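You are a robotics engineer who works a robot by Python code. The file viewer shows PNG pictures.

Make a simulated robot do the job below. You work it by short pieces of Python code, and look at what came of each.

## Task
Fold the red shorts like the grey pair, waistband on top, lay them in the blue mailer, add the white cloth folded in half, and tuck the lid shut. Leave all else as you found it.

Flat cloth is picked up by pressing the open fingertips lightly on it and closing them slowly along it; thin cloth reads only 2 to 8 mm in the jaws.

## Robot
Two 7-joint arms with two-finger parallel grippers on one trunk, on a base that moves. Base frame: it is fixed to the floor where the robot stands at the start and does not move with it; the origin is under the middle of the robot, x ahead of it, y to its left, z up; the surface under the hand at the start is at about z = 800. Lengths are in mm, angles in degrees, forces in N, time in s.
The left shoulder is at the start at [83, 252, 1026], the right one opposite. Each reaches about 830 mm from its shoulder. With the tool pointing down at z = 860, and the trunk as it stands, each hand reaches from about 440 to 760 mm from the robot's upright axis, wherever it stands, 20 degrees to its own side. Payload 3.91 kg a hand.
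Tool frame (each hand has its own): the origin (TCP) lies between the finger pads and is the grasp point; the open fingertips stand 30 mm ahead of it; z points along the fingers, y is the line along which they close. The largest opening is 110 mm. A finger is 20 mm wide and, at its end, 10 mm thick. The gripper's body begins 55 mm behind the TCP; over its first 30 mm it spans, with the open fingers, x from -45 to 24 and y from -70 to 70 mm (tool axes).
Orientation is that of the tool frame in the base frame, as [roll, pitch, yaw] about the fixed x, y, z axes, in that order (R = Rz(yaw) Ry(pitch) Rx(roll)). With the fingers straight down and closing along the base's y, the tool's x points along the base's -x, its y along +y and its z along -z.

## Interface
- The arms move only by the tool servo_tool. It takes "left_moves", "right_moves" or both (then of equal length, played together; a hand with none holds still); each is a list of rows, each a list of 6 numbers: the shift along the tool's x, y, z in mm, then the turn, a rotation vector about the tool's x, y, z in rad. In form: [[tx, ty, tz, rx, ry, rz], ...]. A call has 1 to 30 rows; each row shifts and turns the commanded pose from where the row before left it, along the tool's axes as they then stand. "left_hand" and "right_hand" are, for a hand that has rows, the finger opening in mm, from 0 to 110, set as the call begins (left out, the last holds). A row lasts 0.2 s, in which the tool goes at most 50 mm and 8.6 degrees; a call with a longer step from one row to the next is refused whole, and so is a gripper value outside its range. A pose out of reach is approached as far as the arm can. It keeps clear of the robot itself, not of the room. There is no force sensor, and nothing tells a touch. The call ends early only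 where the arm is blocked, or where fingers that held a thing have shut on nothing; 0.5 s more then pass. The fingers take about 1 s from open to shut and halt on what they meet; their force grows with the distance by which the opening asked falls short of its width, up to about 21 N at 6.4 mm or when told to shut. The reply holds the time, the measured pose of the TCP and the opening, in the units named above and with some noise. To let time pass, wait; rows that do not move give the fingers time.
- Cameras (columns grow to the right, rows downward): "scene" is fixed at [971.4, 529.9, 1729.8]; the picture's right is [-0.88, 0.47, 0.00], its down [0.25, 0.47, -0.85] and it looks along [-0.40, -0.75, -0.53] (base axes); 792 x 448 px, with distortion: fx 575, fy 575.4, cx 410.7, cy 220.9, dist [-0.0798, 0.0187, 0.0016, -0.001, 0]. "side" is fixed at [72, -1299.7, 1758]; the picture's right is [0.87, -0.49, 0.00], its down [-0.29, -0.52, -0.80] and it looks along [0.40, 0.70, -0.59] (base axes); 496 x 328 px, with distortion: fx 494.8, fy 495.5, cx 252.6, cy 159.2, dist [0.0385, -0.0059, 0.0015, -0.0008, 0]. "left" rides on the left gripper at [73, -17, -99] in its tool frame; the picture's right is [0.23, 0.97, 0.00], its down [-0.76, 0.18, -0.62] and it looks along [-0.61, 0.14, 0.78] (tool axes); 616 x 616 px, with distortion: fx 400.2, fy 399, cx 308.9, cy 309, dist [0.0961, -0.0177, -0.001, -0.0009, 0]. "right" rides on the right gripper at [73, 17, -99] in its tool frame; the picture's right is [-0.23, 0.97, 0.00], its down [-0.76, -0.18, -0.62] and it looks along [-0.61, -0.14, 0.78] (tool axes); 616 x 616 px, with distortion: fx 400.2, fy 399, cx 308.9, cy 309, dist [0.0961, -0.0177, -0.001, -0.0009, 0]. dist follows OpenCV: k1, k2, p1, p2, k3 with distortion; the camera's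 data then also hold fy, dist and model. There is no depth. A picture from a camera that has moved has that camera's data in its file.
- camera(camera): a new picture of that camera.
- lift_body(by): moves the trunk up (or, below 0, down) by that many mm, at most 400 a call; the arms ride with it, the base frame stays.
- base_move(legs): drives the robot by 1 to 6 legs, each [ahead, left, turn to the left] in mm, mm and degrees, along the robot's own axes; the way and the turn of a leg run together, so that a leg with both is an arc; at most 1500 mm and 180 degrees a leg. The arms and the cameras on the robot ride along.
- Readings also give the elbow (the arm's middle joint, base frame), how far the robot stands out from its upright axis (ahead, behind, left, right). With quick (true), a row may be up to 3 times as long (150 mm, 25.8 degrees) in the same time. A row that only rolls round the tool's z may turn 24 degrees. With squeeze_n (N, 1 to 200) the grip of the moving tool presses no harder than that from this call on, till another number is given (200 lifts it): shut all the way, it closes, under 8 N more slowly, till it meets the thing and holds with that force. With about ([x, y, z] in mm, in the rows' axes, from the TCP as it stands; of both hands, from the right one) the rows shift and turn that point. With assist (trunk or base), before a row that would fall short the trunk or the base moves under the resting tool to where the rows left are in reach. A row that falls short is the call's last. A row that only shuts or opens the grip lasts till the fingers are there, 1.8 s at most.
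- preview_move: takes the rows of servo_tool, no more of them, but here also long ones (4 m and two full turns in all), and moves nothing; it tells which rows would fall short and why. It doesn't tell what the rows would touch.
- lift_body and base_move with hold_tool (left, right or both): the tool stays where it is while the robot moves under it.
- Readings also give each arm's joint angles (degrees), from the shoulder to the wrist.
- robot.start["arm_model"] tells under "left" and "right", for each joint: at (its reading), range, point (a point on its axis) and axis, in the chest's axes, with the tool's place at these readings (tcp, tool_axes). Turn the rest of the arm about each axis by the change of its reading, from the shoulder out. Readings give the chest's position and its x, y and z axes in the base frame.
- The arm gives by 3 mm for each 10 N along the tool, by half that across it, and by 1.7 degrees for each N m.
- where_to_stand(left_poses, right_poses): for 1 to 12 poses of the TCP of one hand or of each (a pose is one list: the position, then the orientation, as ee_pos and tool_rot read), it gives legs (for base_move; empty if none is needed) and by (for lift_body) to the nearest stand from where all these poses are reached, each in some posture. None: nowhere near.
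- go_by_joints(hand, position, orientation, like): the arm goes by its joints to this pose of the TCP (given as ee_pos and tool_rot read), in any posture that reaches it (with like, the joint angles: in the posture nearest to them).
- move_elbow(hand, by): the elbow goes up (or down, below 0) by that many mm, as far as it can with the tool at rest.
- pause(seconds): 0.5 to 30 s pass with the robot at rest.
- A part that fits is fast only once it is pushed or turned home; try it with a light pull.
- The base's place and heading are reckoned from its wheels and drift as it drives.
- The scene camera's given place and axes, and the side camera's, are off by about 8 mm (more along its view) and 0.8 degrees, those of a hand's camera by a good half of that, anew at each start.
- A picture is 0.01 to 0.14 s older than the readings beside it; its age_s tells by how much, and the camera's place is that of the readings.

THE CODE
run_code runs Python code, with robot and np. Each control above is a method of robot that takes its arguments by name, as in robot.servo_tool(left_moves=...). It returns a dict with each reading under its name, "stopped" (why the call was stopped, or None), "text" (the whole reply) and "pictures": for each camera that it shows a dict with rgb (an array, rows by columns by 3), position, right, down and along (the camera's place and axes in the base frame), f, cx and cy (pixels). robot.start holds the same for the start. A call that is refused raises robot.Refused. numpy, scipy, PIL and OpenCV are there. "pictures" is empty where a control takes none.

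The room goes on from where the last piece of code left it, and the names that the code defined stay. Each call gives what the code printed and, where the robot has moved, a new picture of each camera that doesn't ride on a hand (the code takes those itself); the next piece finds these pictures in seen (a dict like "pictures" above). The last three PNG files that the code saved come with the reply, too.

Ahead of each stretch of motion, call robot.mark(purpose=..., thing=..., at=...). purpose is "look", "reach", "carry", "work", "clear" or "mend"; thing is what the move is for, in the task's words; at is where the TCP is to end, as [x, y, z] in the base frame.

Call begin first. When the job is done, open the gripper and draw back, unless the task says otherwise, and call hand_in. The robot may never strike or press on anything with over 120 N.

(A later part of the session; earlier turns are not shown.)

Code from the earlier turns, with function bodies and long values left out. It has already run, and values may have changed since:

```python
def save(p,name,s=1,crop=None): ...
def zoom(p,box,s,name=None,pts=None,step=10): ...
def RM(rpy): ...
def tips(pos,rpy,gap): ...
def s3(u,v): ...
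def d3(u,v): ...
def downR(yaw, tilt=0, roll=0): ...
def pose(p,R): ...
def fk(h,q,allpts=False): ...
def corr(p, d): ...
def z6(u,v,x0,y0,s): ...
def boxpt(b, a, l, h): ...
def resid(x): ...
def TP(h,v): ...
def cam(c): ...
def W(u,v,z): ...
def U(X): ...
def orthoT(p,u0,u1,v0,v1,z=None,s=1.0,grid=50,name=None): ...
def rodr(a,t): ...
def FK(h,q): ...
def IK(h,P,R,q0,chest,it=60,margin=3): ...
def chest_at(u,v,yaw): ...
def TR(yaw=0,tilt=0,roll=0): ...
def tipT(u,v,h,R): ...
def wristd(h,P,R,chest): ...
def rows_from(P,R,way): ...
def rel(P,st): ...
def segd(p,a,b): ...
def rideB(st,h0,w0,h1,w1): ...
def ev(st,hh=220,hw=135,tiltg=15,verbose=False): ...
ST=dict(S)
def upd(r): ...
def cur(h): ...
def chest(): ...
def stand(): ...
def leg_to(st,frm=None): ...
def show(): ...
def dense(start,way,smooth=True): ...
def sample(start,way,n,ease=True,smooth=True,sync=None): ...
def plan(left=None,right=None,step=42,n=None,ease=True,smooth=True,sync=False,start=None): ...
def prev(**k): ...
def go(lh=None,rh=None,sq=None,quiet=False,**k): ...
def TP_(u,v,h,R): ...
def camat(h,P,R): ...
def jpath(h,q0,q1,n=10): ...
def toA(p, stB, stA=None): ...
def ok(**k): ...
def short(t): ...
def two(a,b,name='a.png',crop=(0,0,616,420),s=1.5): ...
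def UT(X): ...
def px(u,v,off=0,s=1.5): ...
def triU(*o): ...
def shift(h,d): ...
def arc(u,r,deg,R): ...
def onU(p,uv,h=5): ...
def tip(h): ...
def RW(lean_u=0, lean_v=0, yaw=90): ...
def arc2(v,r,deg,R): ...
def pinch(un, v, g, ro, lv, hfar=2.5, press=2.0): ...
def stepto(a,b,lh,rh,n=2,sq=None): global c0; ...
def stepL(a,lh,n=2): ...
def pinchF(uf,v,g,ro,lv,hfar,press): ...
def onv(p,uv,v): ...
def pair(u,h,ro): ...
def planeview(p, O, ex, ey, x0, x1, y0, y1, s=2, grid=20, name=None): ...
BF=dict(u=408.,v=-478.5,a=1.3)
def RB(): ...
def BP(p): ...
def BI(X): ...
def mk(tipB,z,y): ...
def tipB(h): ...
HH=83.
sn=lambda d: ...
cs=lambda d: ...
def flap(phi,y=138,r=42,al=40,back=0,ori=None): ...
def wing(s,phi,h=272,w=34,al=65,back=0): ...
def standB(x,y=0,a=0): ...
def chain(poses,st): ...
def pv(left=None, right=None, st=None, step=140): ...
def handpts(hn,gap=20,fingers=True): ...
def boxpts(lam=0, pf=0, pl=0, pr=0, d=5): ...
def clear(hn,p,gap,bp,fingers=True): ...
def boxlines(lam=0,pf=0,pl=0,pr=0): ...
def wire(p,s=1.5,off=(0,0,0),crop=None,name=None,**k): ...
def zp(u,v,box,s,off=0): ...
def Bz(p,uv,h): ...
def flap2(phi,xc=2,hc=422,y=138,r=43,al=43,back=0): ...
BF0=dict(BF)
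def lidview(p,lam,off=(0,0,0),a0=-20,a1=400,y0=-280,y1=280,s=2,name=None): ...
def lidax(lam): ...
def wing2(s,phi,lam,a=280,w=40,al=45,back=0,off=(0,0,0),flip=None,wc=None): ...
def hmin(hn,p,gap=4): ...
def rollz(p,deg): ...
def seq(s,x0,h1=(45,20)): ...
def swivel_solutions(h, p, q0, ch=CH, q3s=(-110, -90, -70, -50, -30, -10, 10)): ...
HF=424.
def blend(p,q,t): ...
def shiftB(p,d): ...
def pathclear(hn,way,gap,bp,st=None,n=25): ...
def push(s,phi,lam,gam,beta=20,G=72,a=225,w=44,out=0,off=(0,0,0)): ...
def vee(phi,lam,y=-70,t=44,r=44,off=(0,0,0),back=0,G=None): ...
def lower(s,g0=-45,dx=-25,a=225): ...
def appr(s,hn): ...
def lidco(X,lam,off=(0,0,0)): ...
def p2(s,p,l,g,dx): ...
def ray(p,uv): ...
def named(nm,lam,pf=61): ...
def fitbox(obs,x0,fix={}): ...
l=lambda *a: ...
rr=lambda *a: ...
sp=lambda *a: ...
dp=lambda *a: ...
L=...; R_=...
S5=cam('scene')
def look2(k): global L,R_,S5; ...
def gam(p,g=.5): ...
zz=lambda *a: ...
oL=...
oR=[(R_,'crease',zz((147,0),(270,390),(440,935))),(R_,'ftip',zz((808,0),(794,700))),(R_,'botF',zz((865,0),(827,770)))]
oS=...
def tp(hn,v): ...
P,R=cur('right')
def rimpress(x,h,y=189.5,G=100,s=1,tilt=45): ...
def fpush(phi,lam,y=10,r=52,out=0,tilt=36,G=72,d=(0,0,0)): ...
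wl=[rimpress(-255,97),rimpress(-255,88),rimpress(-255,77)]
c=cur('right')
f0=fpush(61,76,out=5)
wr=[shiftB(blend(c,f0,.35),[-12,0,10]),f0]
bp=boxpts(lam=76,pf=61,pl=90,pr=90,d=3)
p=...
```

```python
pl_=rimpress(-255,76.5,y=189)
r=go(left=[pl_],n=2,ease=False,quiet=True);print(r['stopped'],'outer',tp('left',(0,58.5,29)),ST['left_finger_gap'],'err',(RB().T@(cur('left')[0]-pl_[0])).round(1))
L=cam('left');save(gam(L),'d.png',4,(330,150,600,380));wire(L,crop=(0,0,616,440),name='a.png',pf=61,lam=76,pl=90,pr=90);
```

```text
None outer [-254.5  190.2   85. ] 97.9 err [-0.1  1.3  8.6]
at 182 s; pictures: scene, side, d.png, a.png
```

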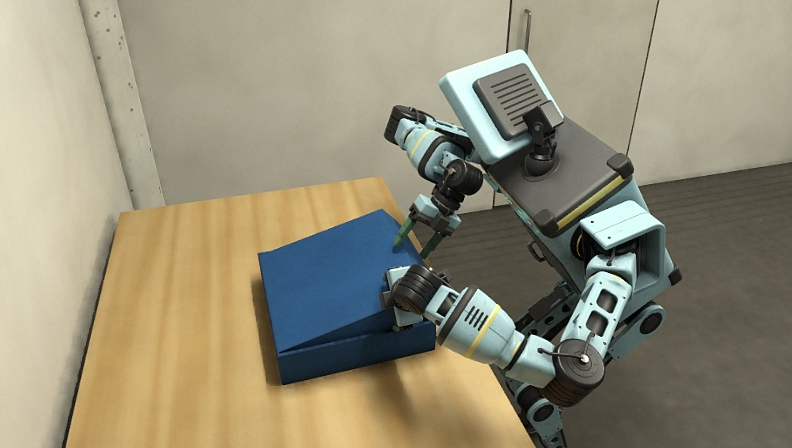

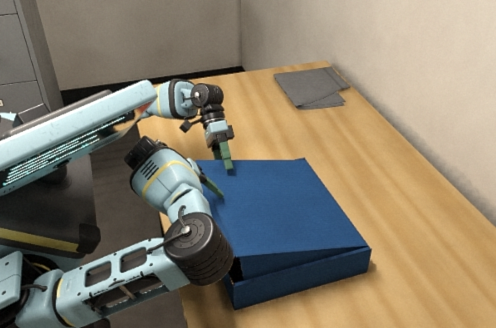

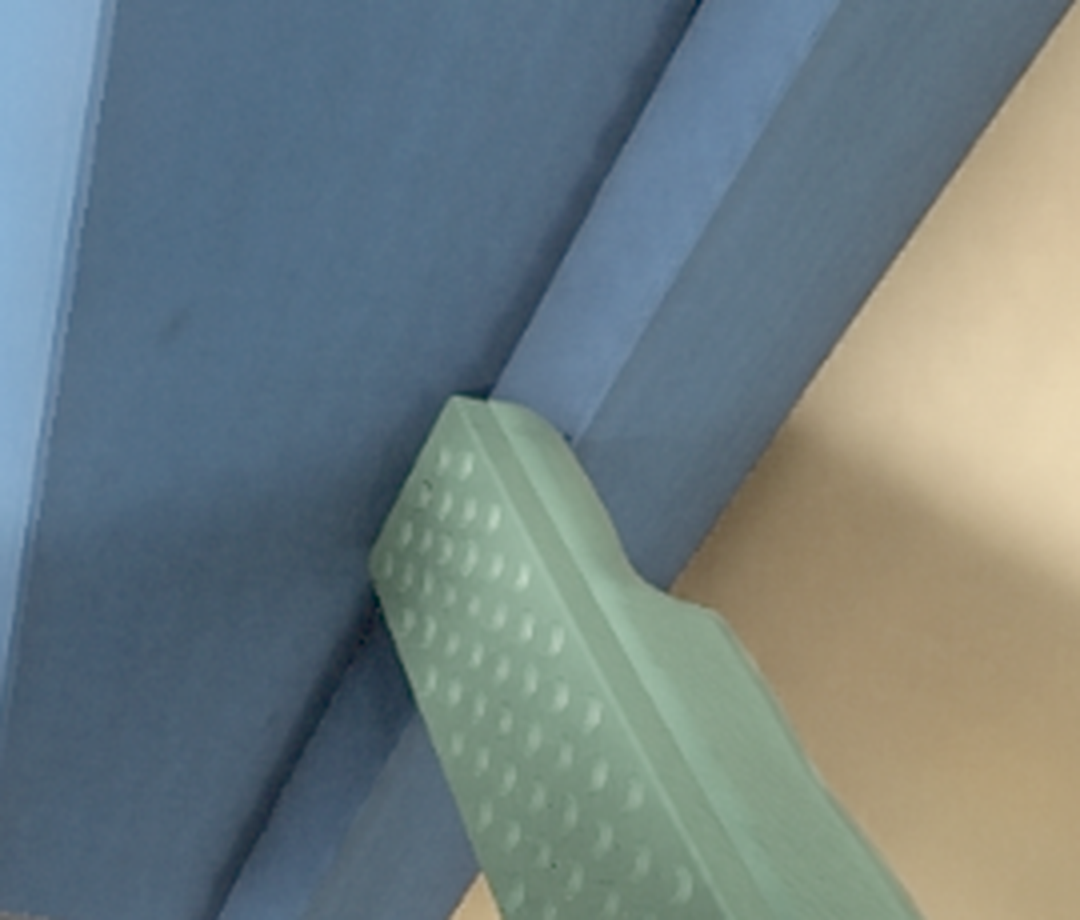

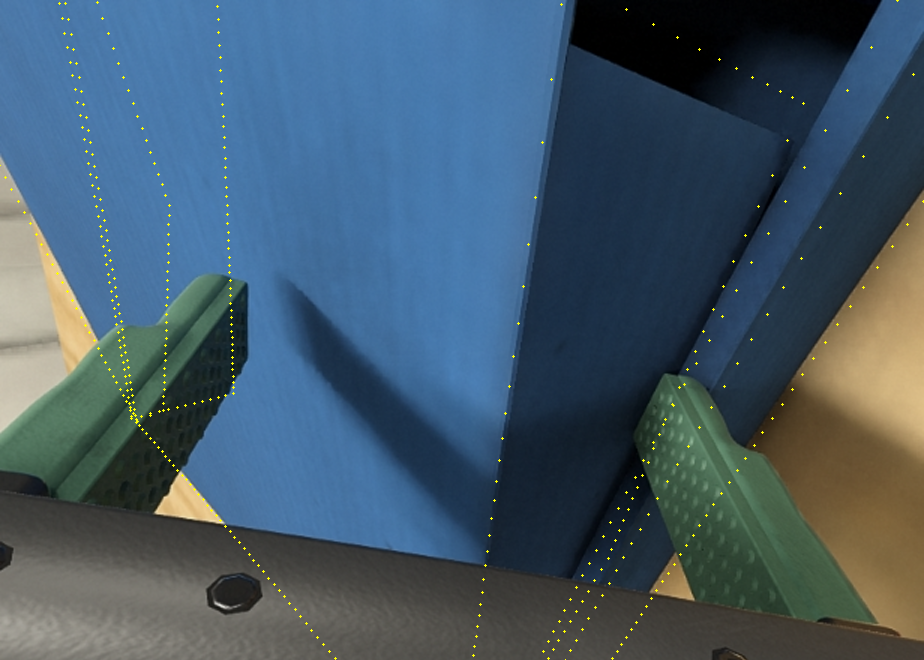

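```python
robot.mark(purpose='work',thing='front flap of the mailer lid',at=[float(x) for x in fpush(106,79.5)[0]])
r=go(right=[fpush(63,75.8),fpush(78,75.2),fpush(92,74.6)],step=12,quiet=True);print(r['stopped'],tp('left',(0,58.5,29)),ST['left_finger_gap'],tp('right',(0,36,30)))
look2(dict(pf=92,lam=75,pl=90,pr=90));save(gam(cam('side')),'d.png',6,(170,170,390,320))
```

```text
None [-254.7  190.2   84.9] 97.9 [-343.4    9.6  123. ]
at 183 s; pictures: scene, side, a.png, s.png, d.png
```

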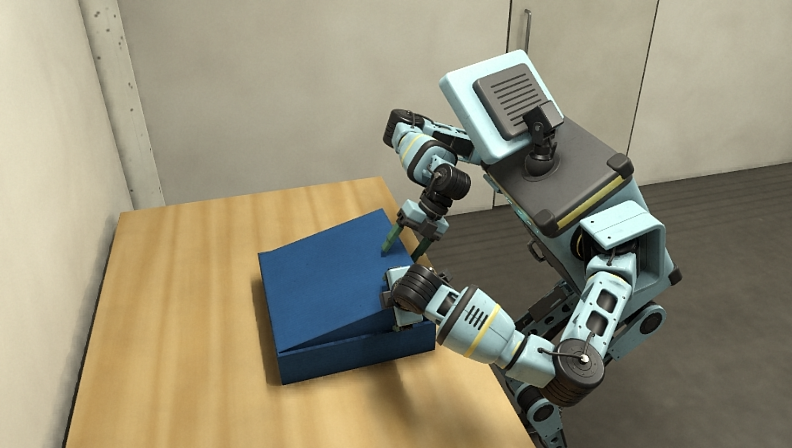

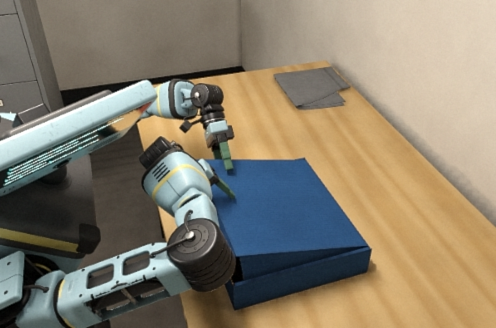

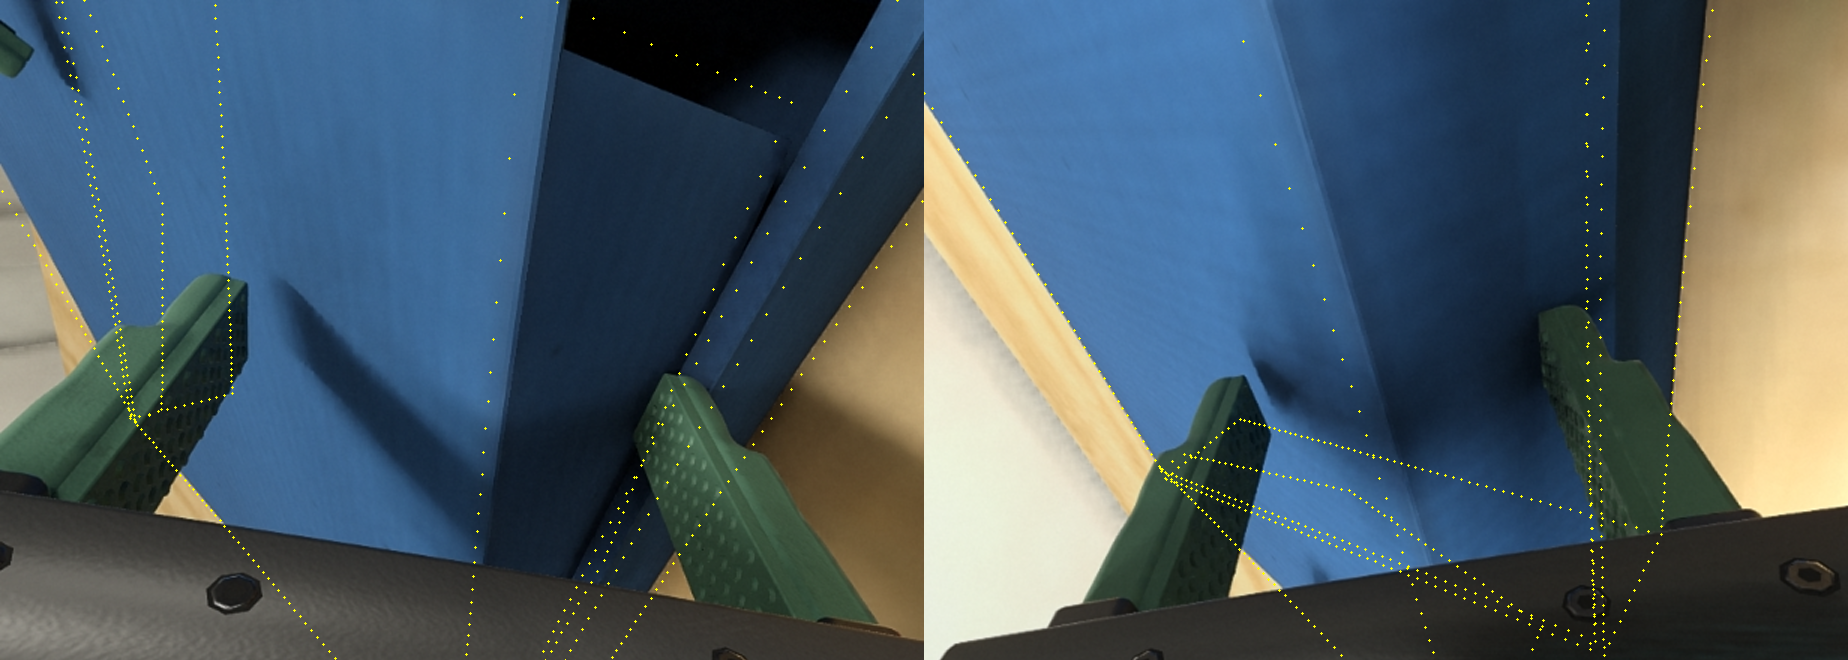

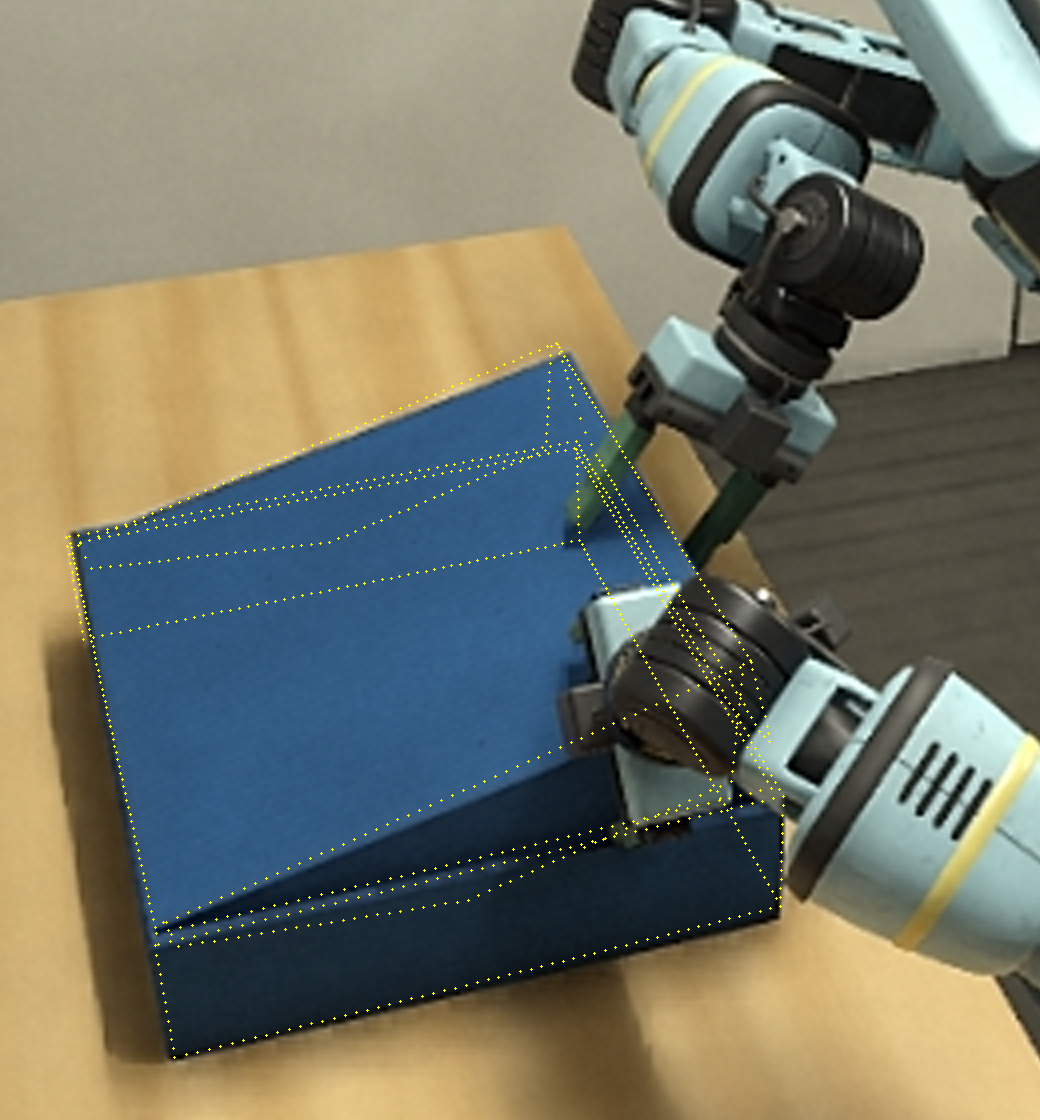

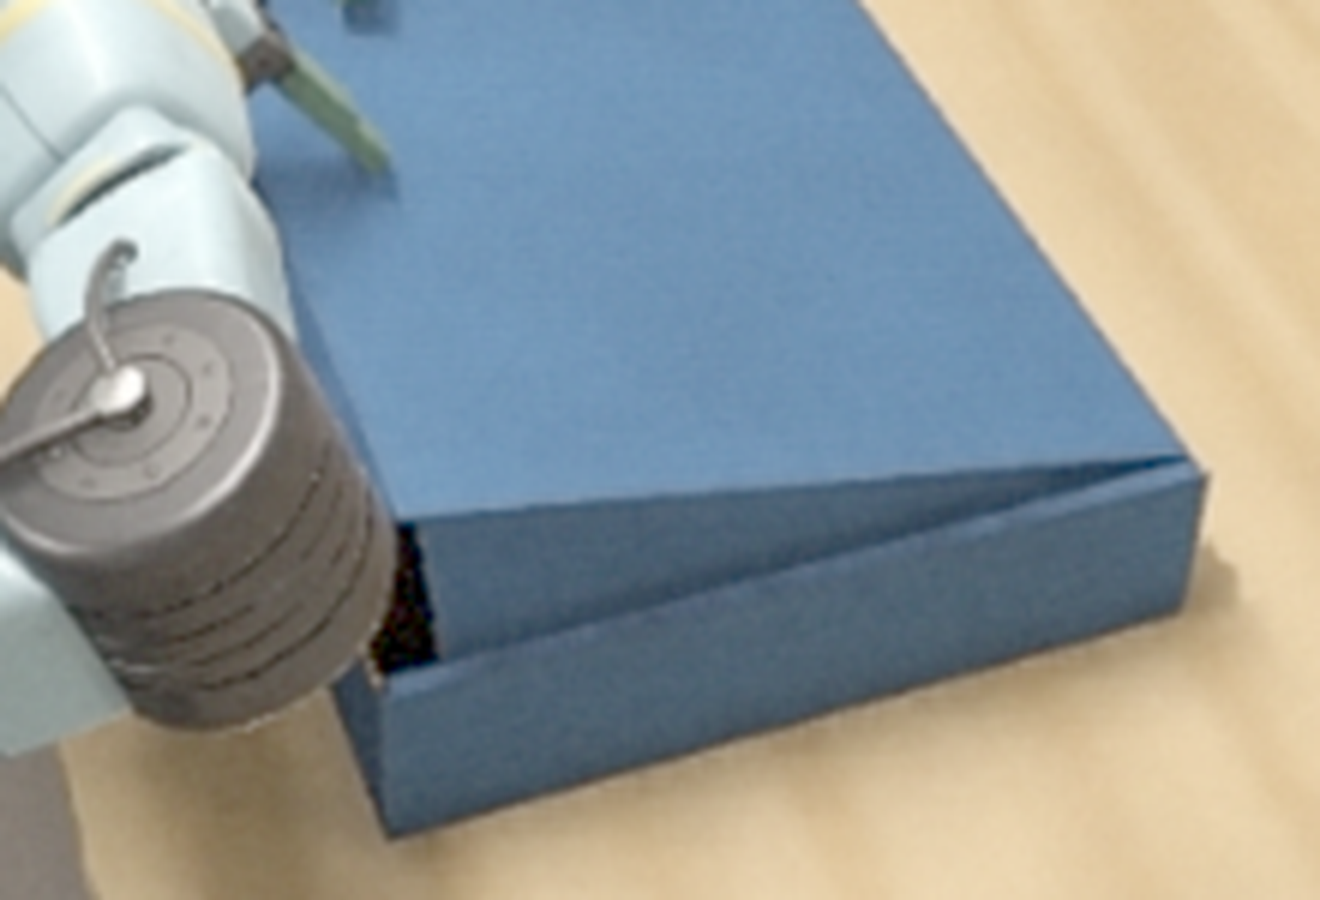

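```python
r=go(right=[fpush(106,75.2,r=45)],n=2,ease=False,quiet=True);print(r['stopped'],tp('left',(0,58.5,29)),ST['left_finger_gap'],tp('right',(0,36,30)),ST['right_finger_gap'])
look2(dict(pf=106,lam=75.5,pl=90,pr=90));save(gam(R_),'d.png',2.5,(150,0,616,400))
```

```text
None [-254.9  190.2   85. ] 97.9 [-331.2    9.7  125.2] 73.0
at 184 s; pictures: scene, side, a.png, s.png, d.png
```

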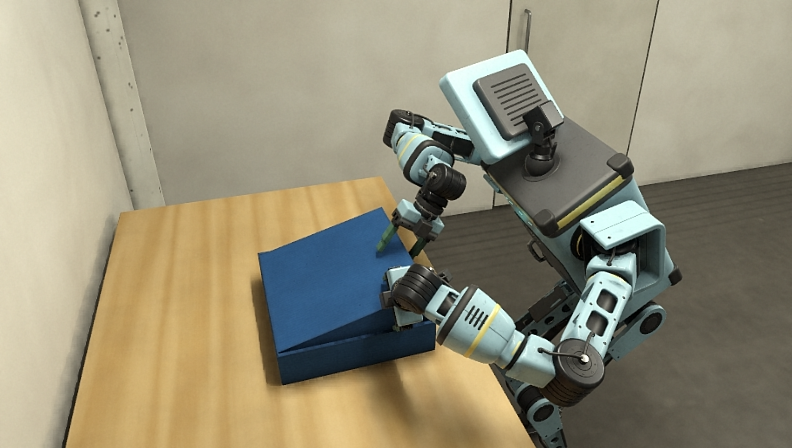

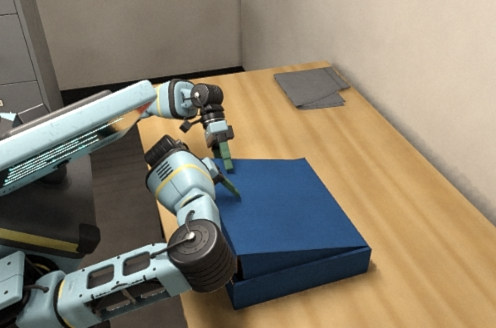

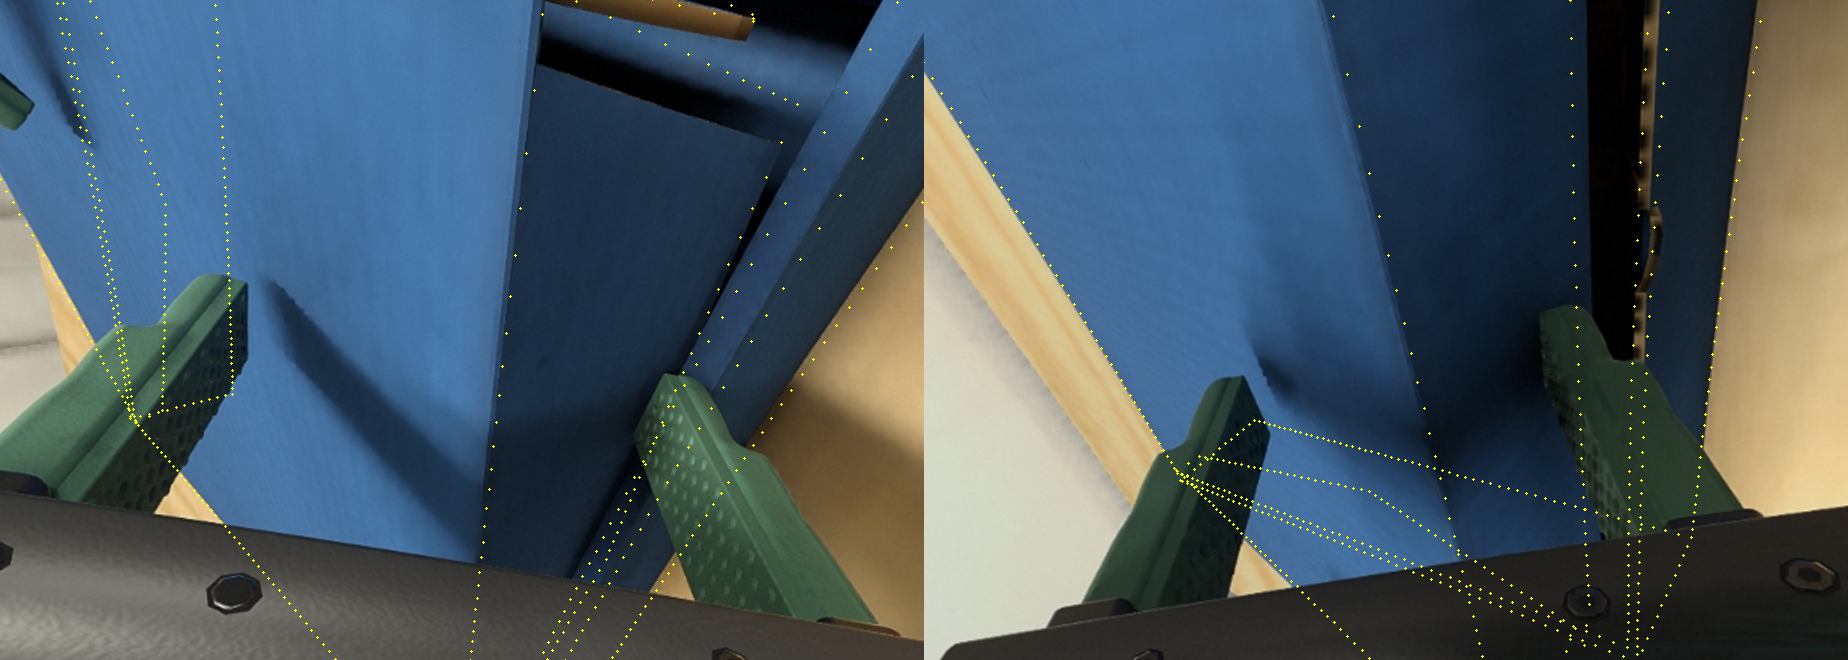

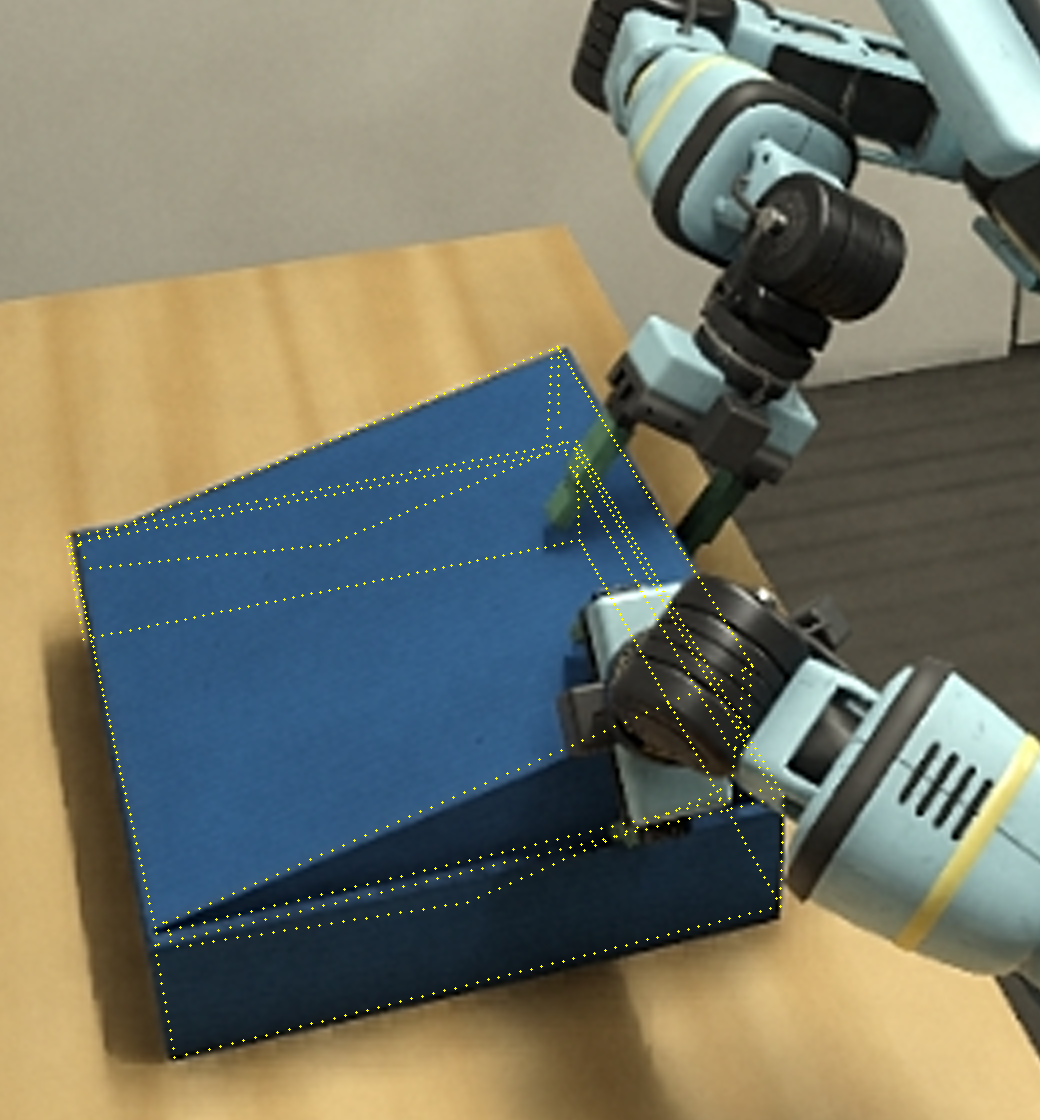

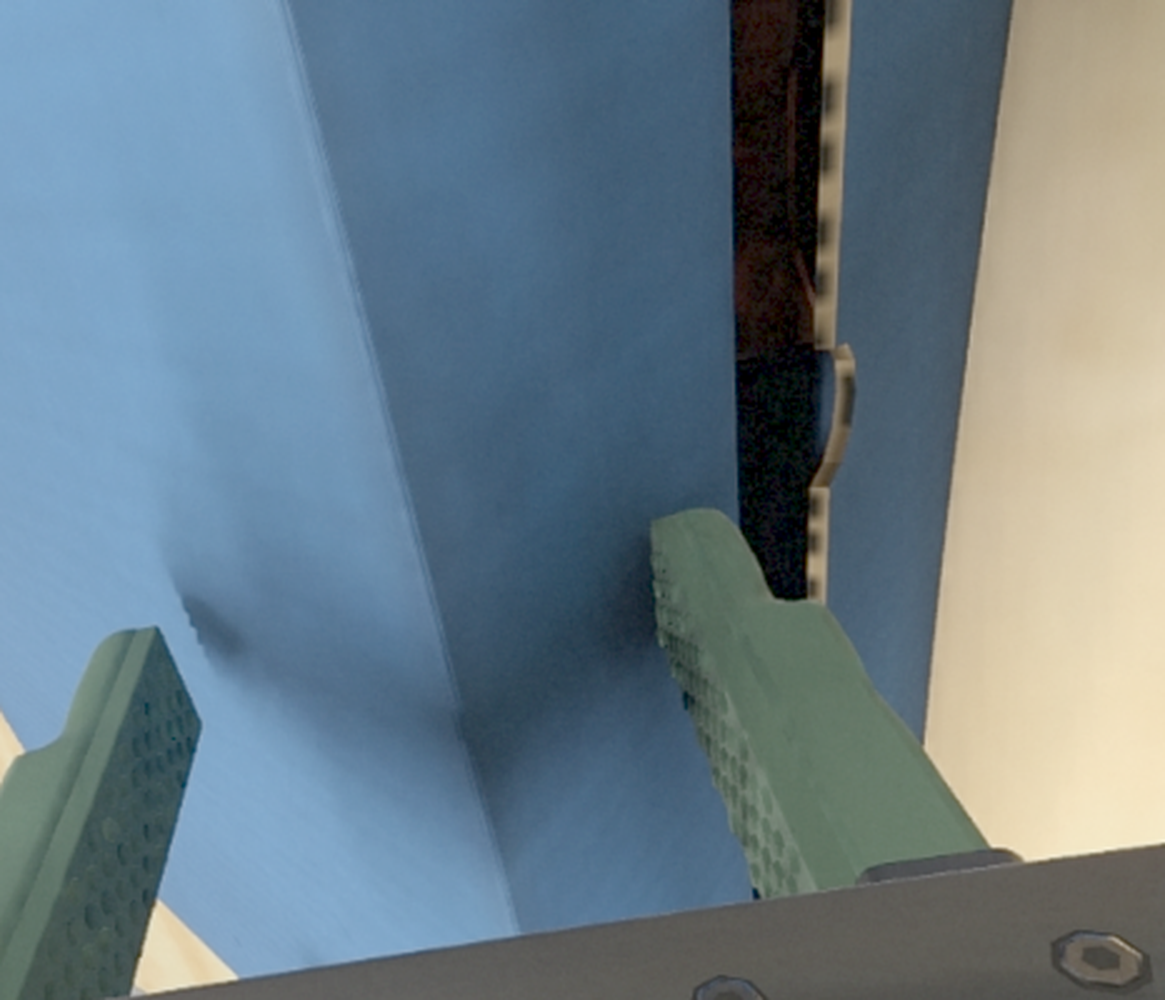

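```python
way=[fpush(105,77.8,r=45,tilt=32),fpush(102,80.5,r=45,tilt=27)]
for p,(f_,l_) in zip(way,((105,77.8),(102,80.5))): print(clear('right',p,72,boxpts(lam=l_,pf=f_,pl=90,pr=90,d=2)))
r=go(right=way,step=12,quiet=True);print(r['stopped'],tp('left',(0,58.5,29)),ST['left_finger_gap'],tp('right',(0,36,30)),tp('right',(0,-36,30)),ST['right_finger_gap'])
look2(dict(pf=102,lam=80.5,pl=90,pr=90));save(gam(R_),'d.png',2.5,(150,0,616,400))
```

```text
{'lid': 6, 'flap': 2, 'lw': 134, 'rw': 121, 'walls': 21}
{'lid': 2, 'flap': 2, 'lw': 134, 'rw': 120, 'walls': 6}
None [-255.   189.9   85.1] 97.9 [-334.6   10.1   96.1] [-271.     9.9  130. ] 72.6
at 185 s; pictures: scene, side, a.png, s.png, d.png
```

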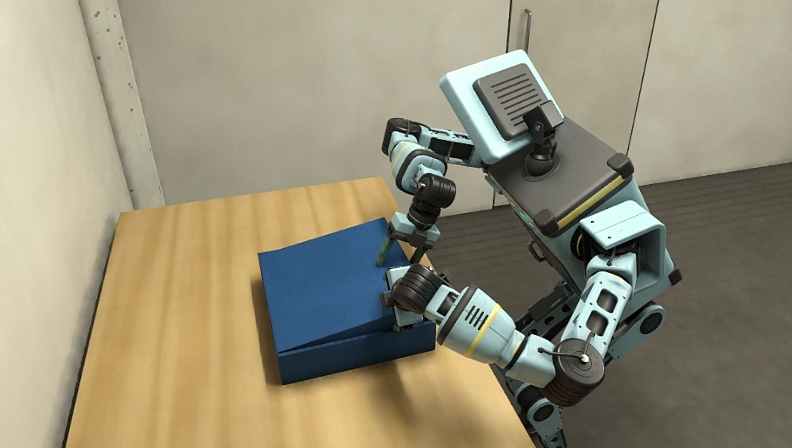

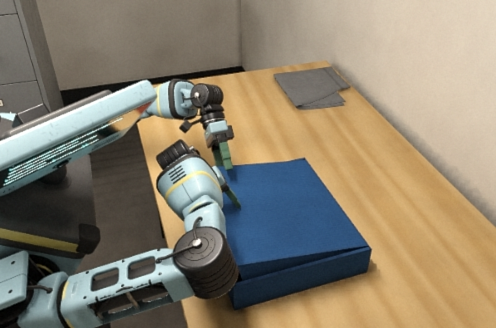

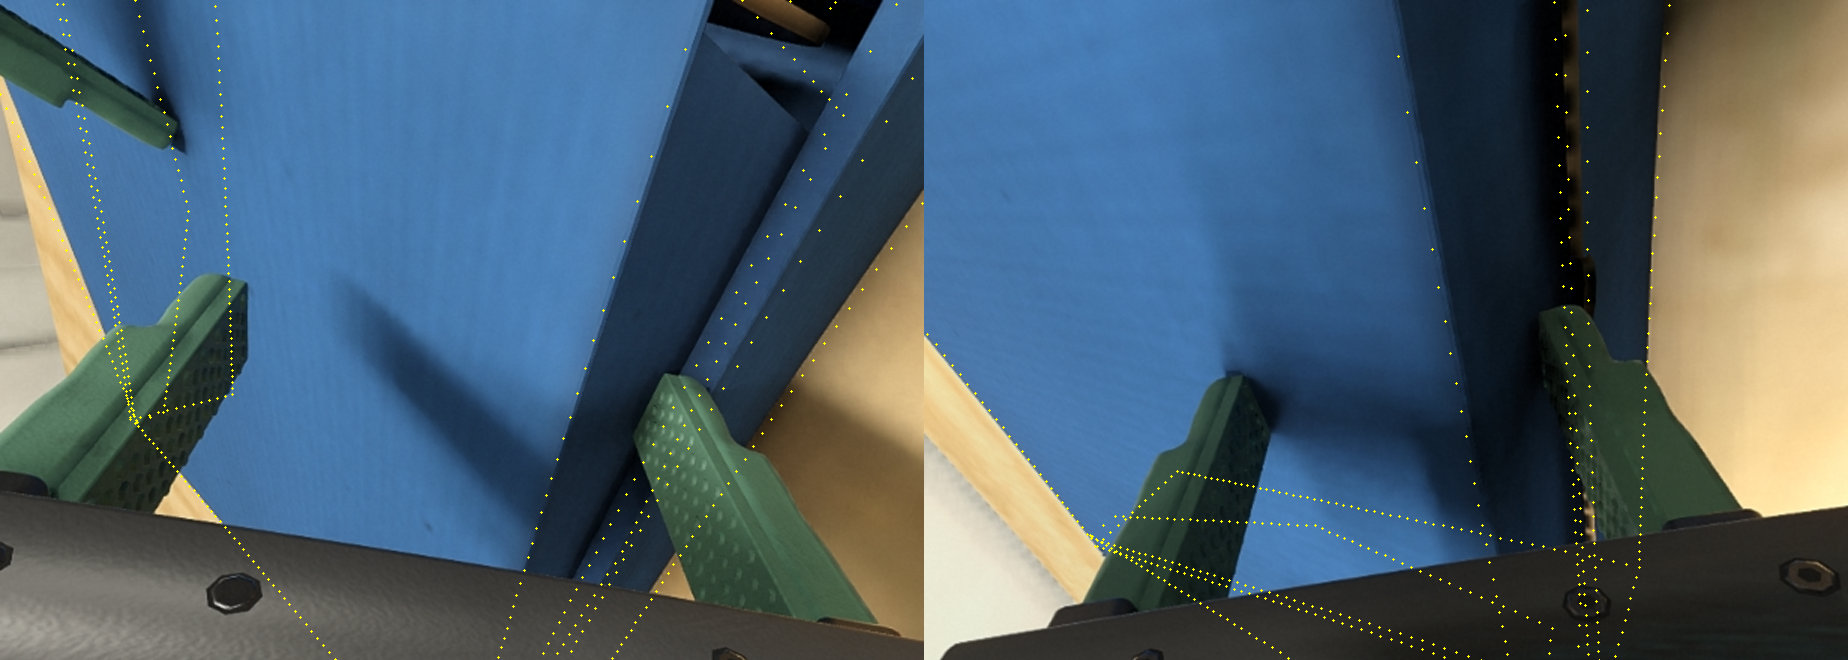

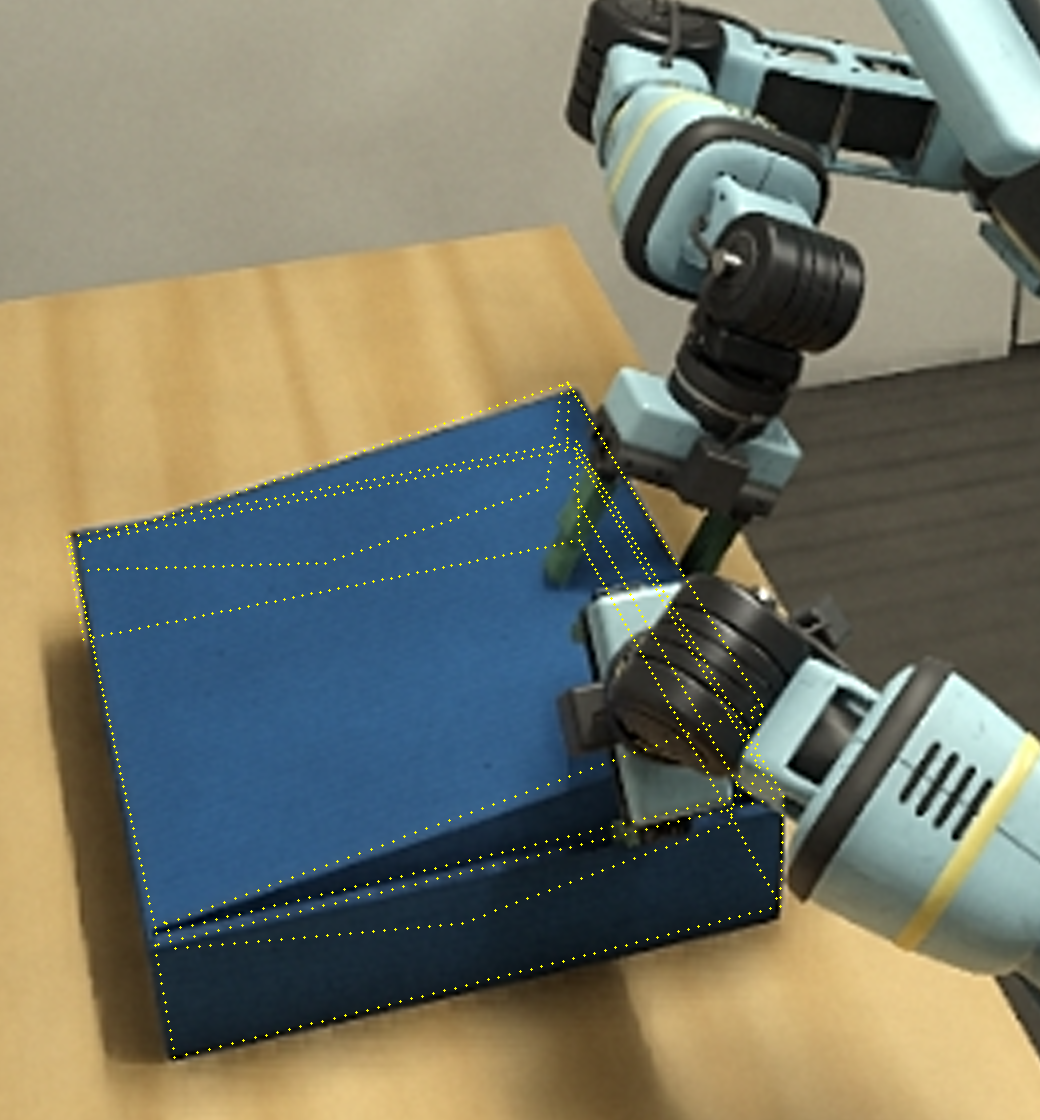

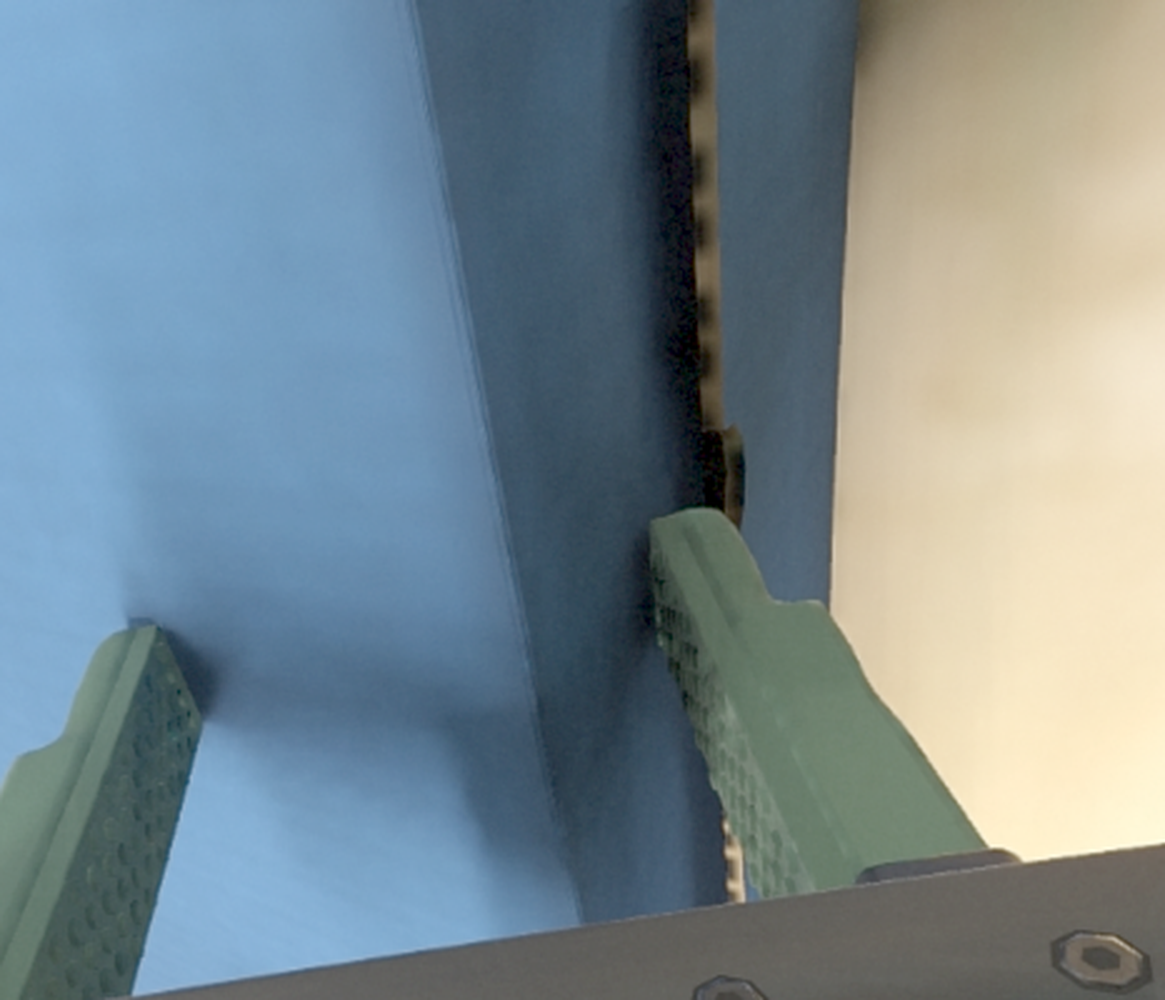

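```python
def toppress(x,h,y=10,tilt=22,G=96):
    z=np.array([sn(tilt),0,-cs(tilt)]);c=np.array([-cs(tilt),0,-sn(tilt)])
    return mk(np.array([x,y,h])+G/2*c,z,c)
wr=[toppress(-277,131,tilt=25),toppress(-279,108),toppress(-279,84)]
lc=cur('left');wl=[shiftB(lc,[0,6,12]),shiftB(lc,[-10,45,50]),shiftB(lc,[-25,75,70])]
print(clear('right',wr[1],96,boxpts(lam=85,pf=95,pl=90,pr=90,d=2)),hmin('right',wr[2],96),short(ok(left=wl,right=wr,step=16)))
robot.mark(purpose='work',thing='lid of the mailer (press it home)',at=[float(x) for x in wr[-1][0]])
r=go(left=wl,right=wr,step=18,rh=96,quiet=True);print(r['stopped'],tp('right',(0,48,30)),tp('right',(0,-48,30)),ST['right_finger_gap'],'err',(RB().T@(cur('right')[0]-wr[-1][0])).round(1))
look2(dict(pf=90,lam=90,pl=90,pr=90));save(gam(cam('side')),'d.png',6,(170,150,390,320))
```

```text
{'lid': 1, 'flap': 28, 'lw': 139, 'rw': 129, 'walls': 25} 44 OK
None [-366.3   11.4   48.3] [-277.4   10.9   84.4] 95.9 err [1.6 1.1 0.3]
at 187 s; pictures: scene, side, a.png, s.png, d.png
```

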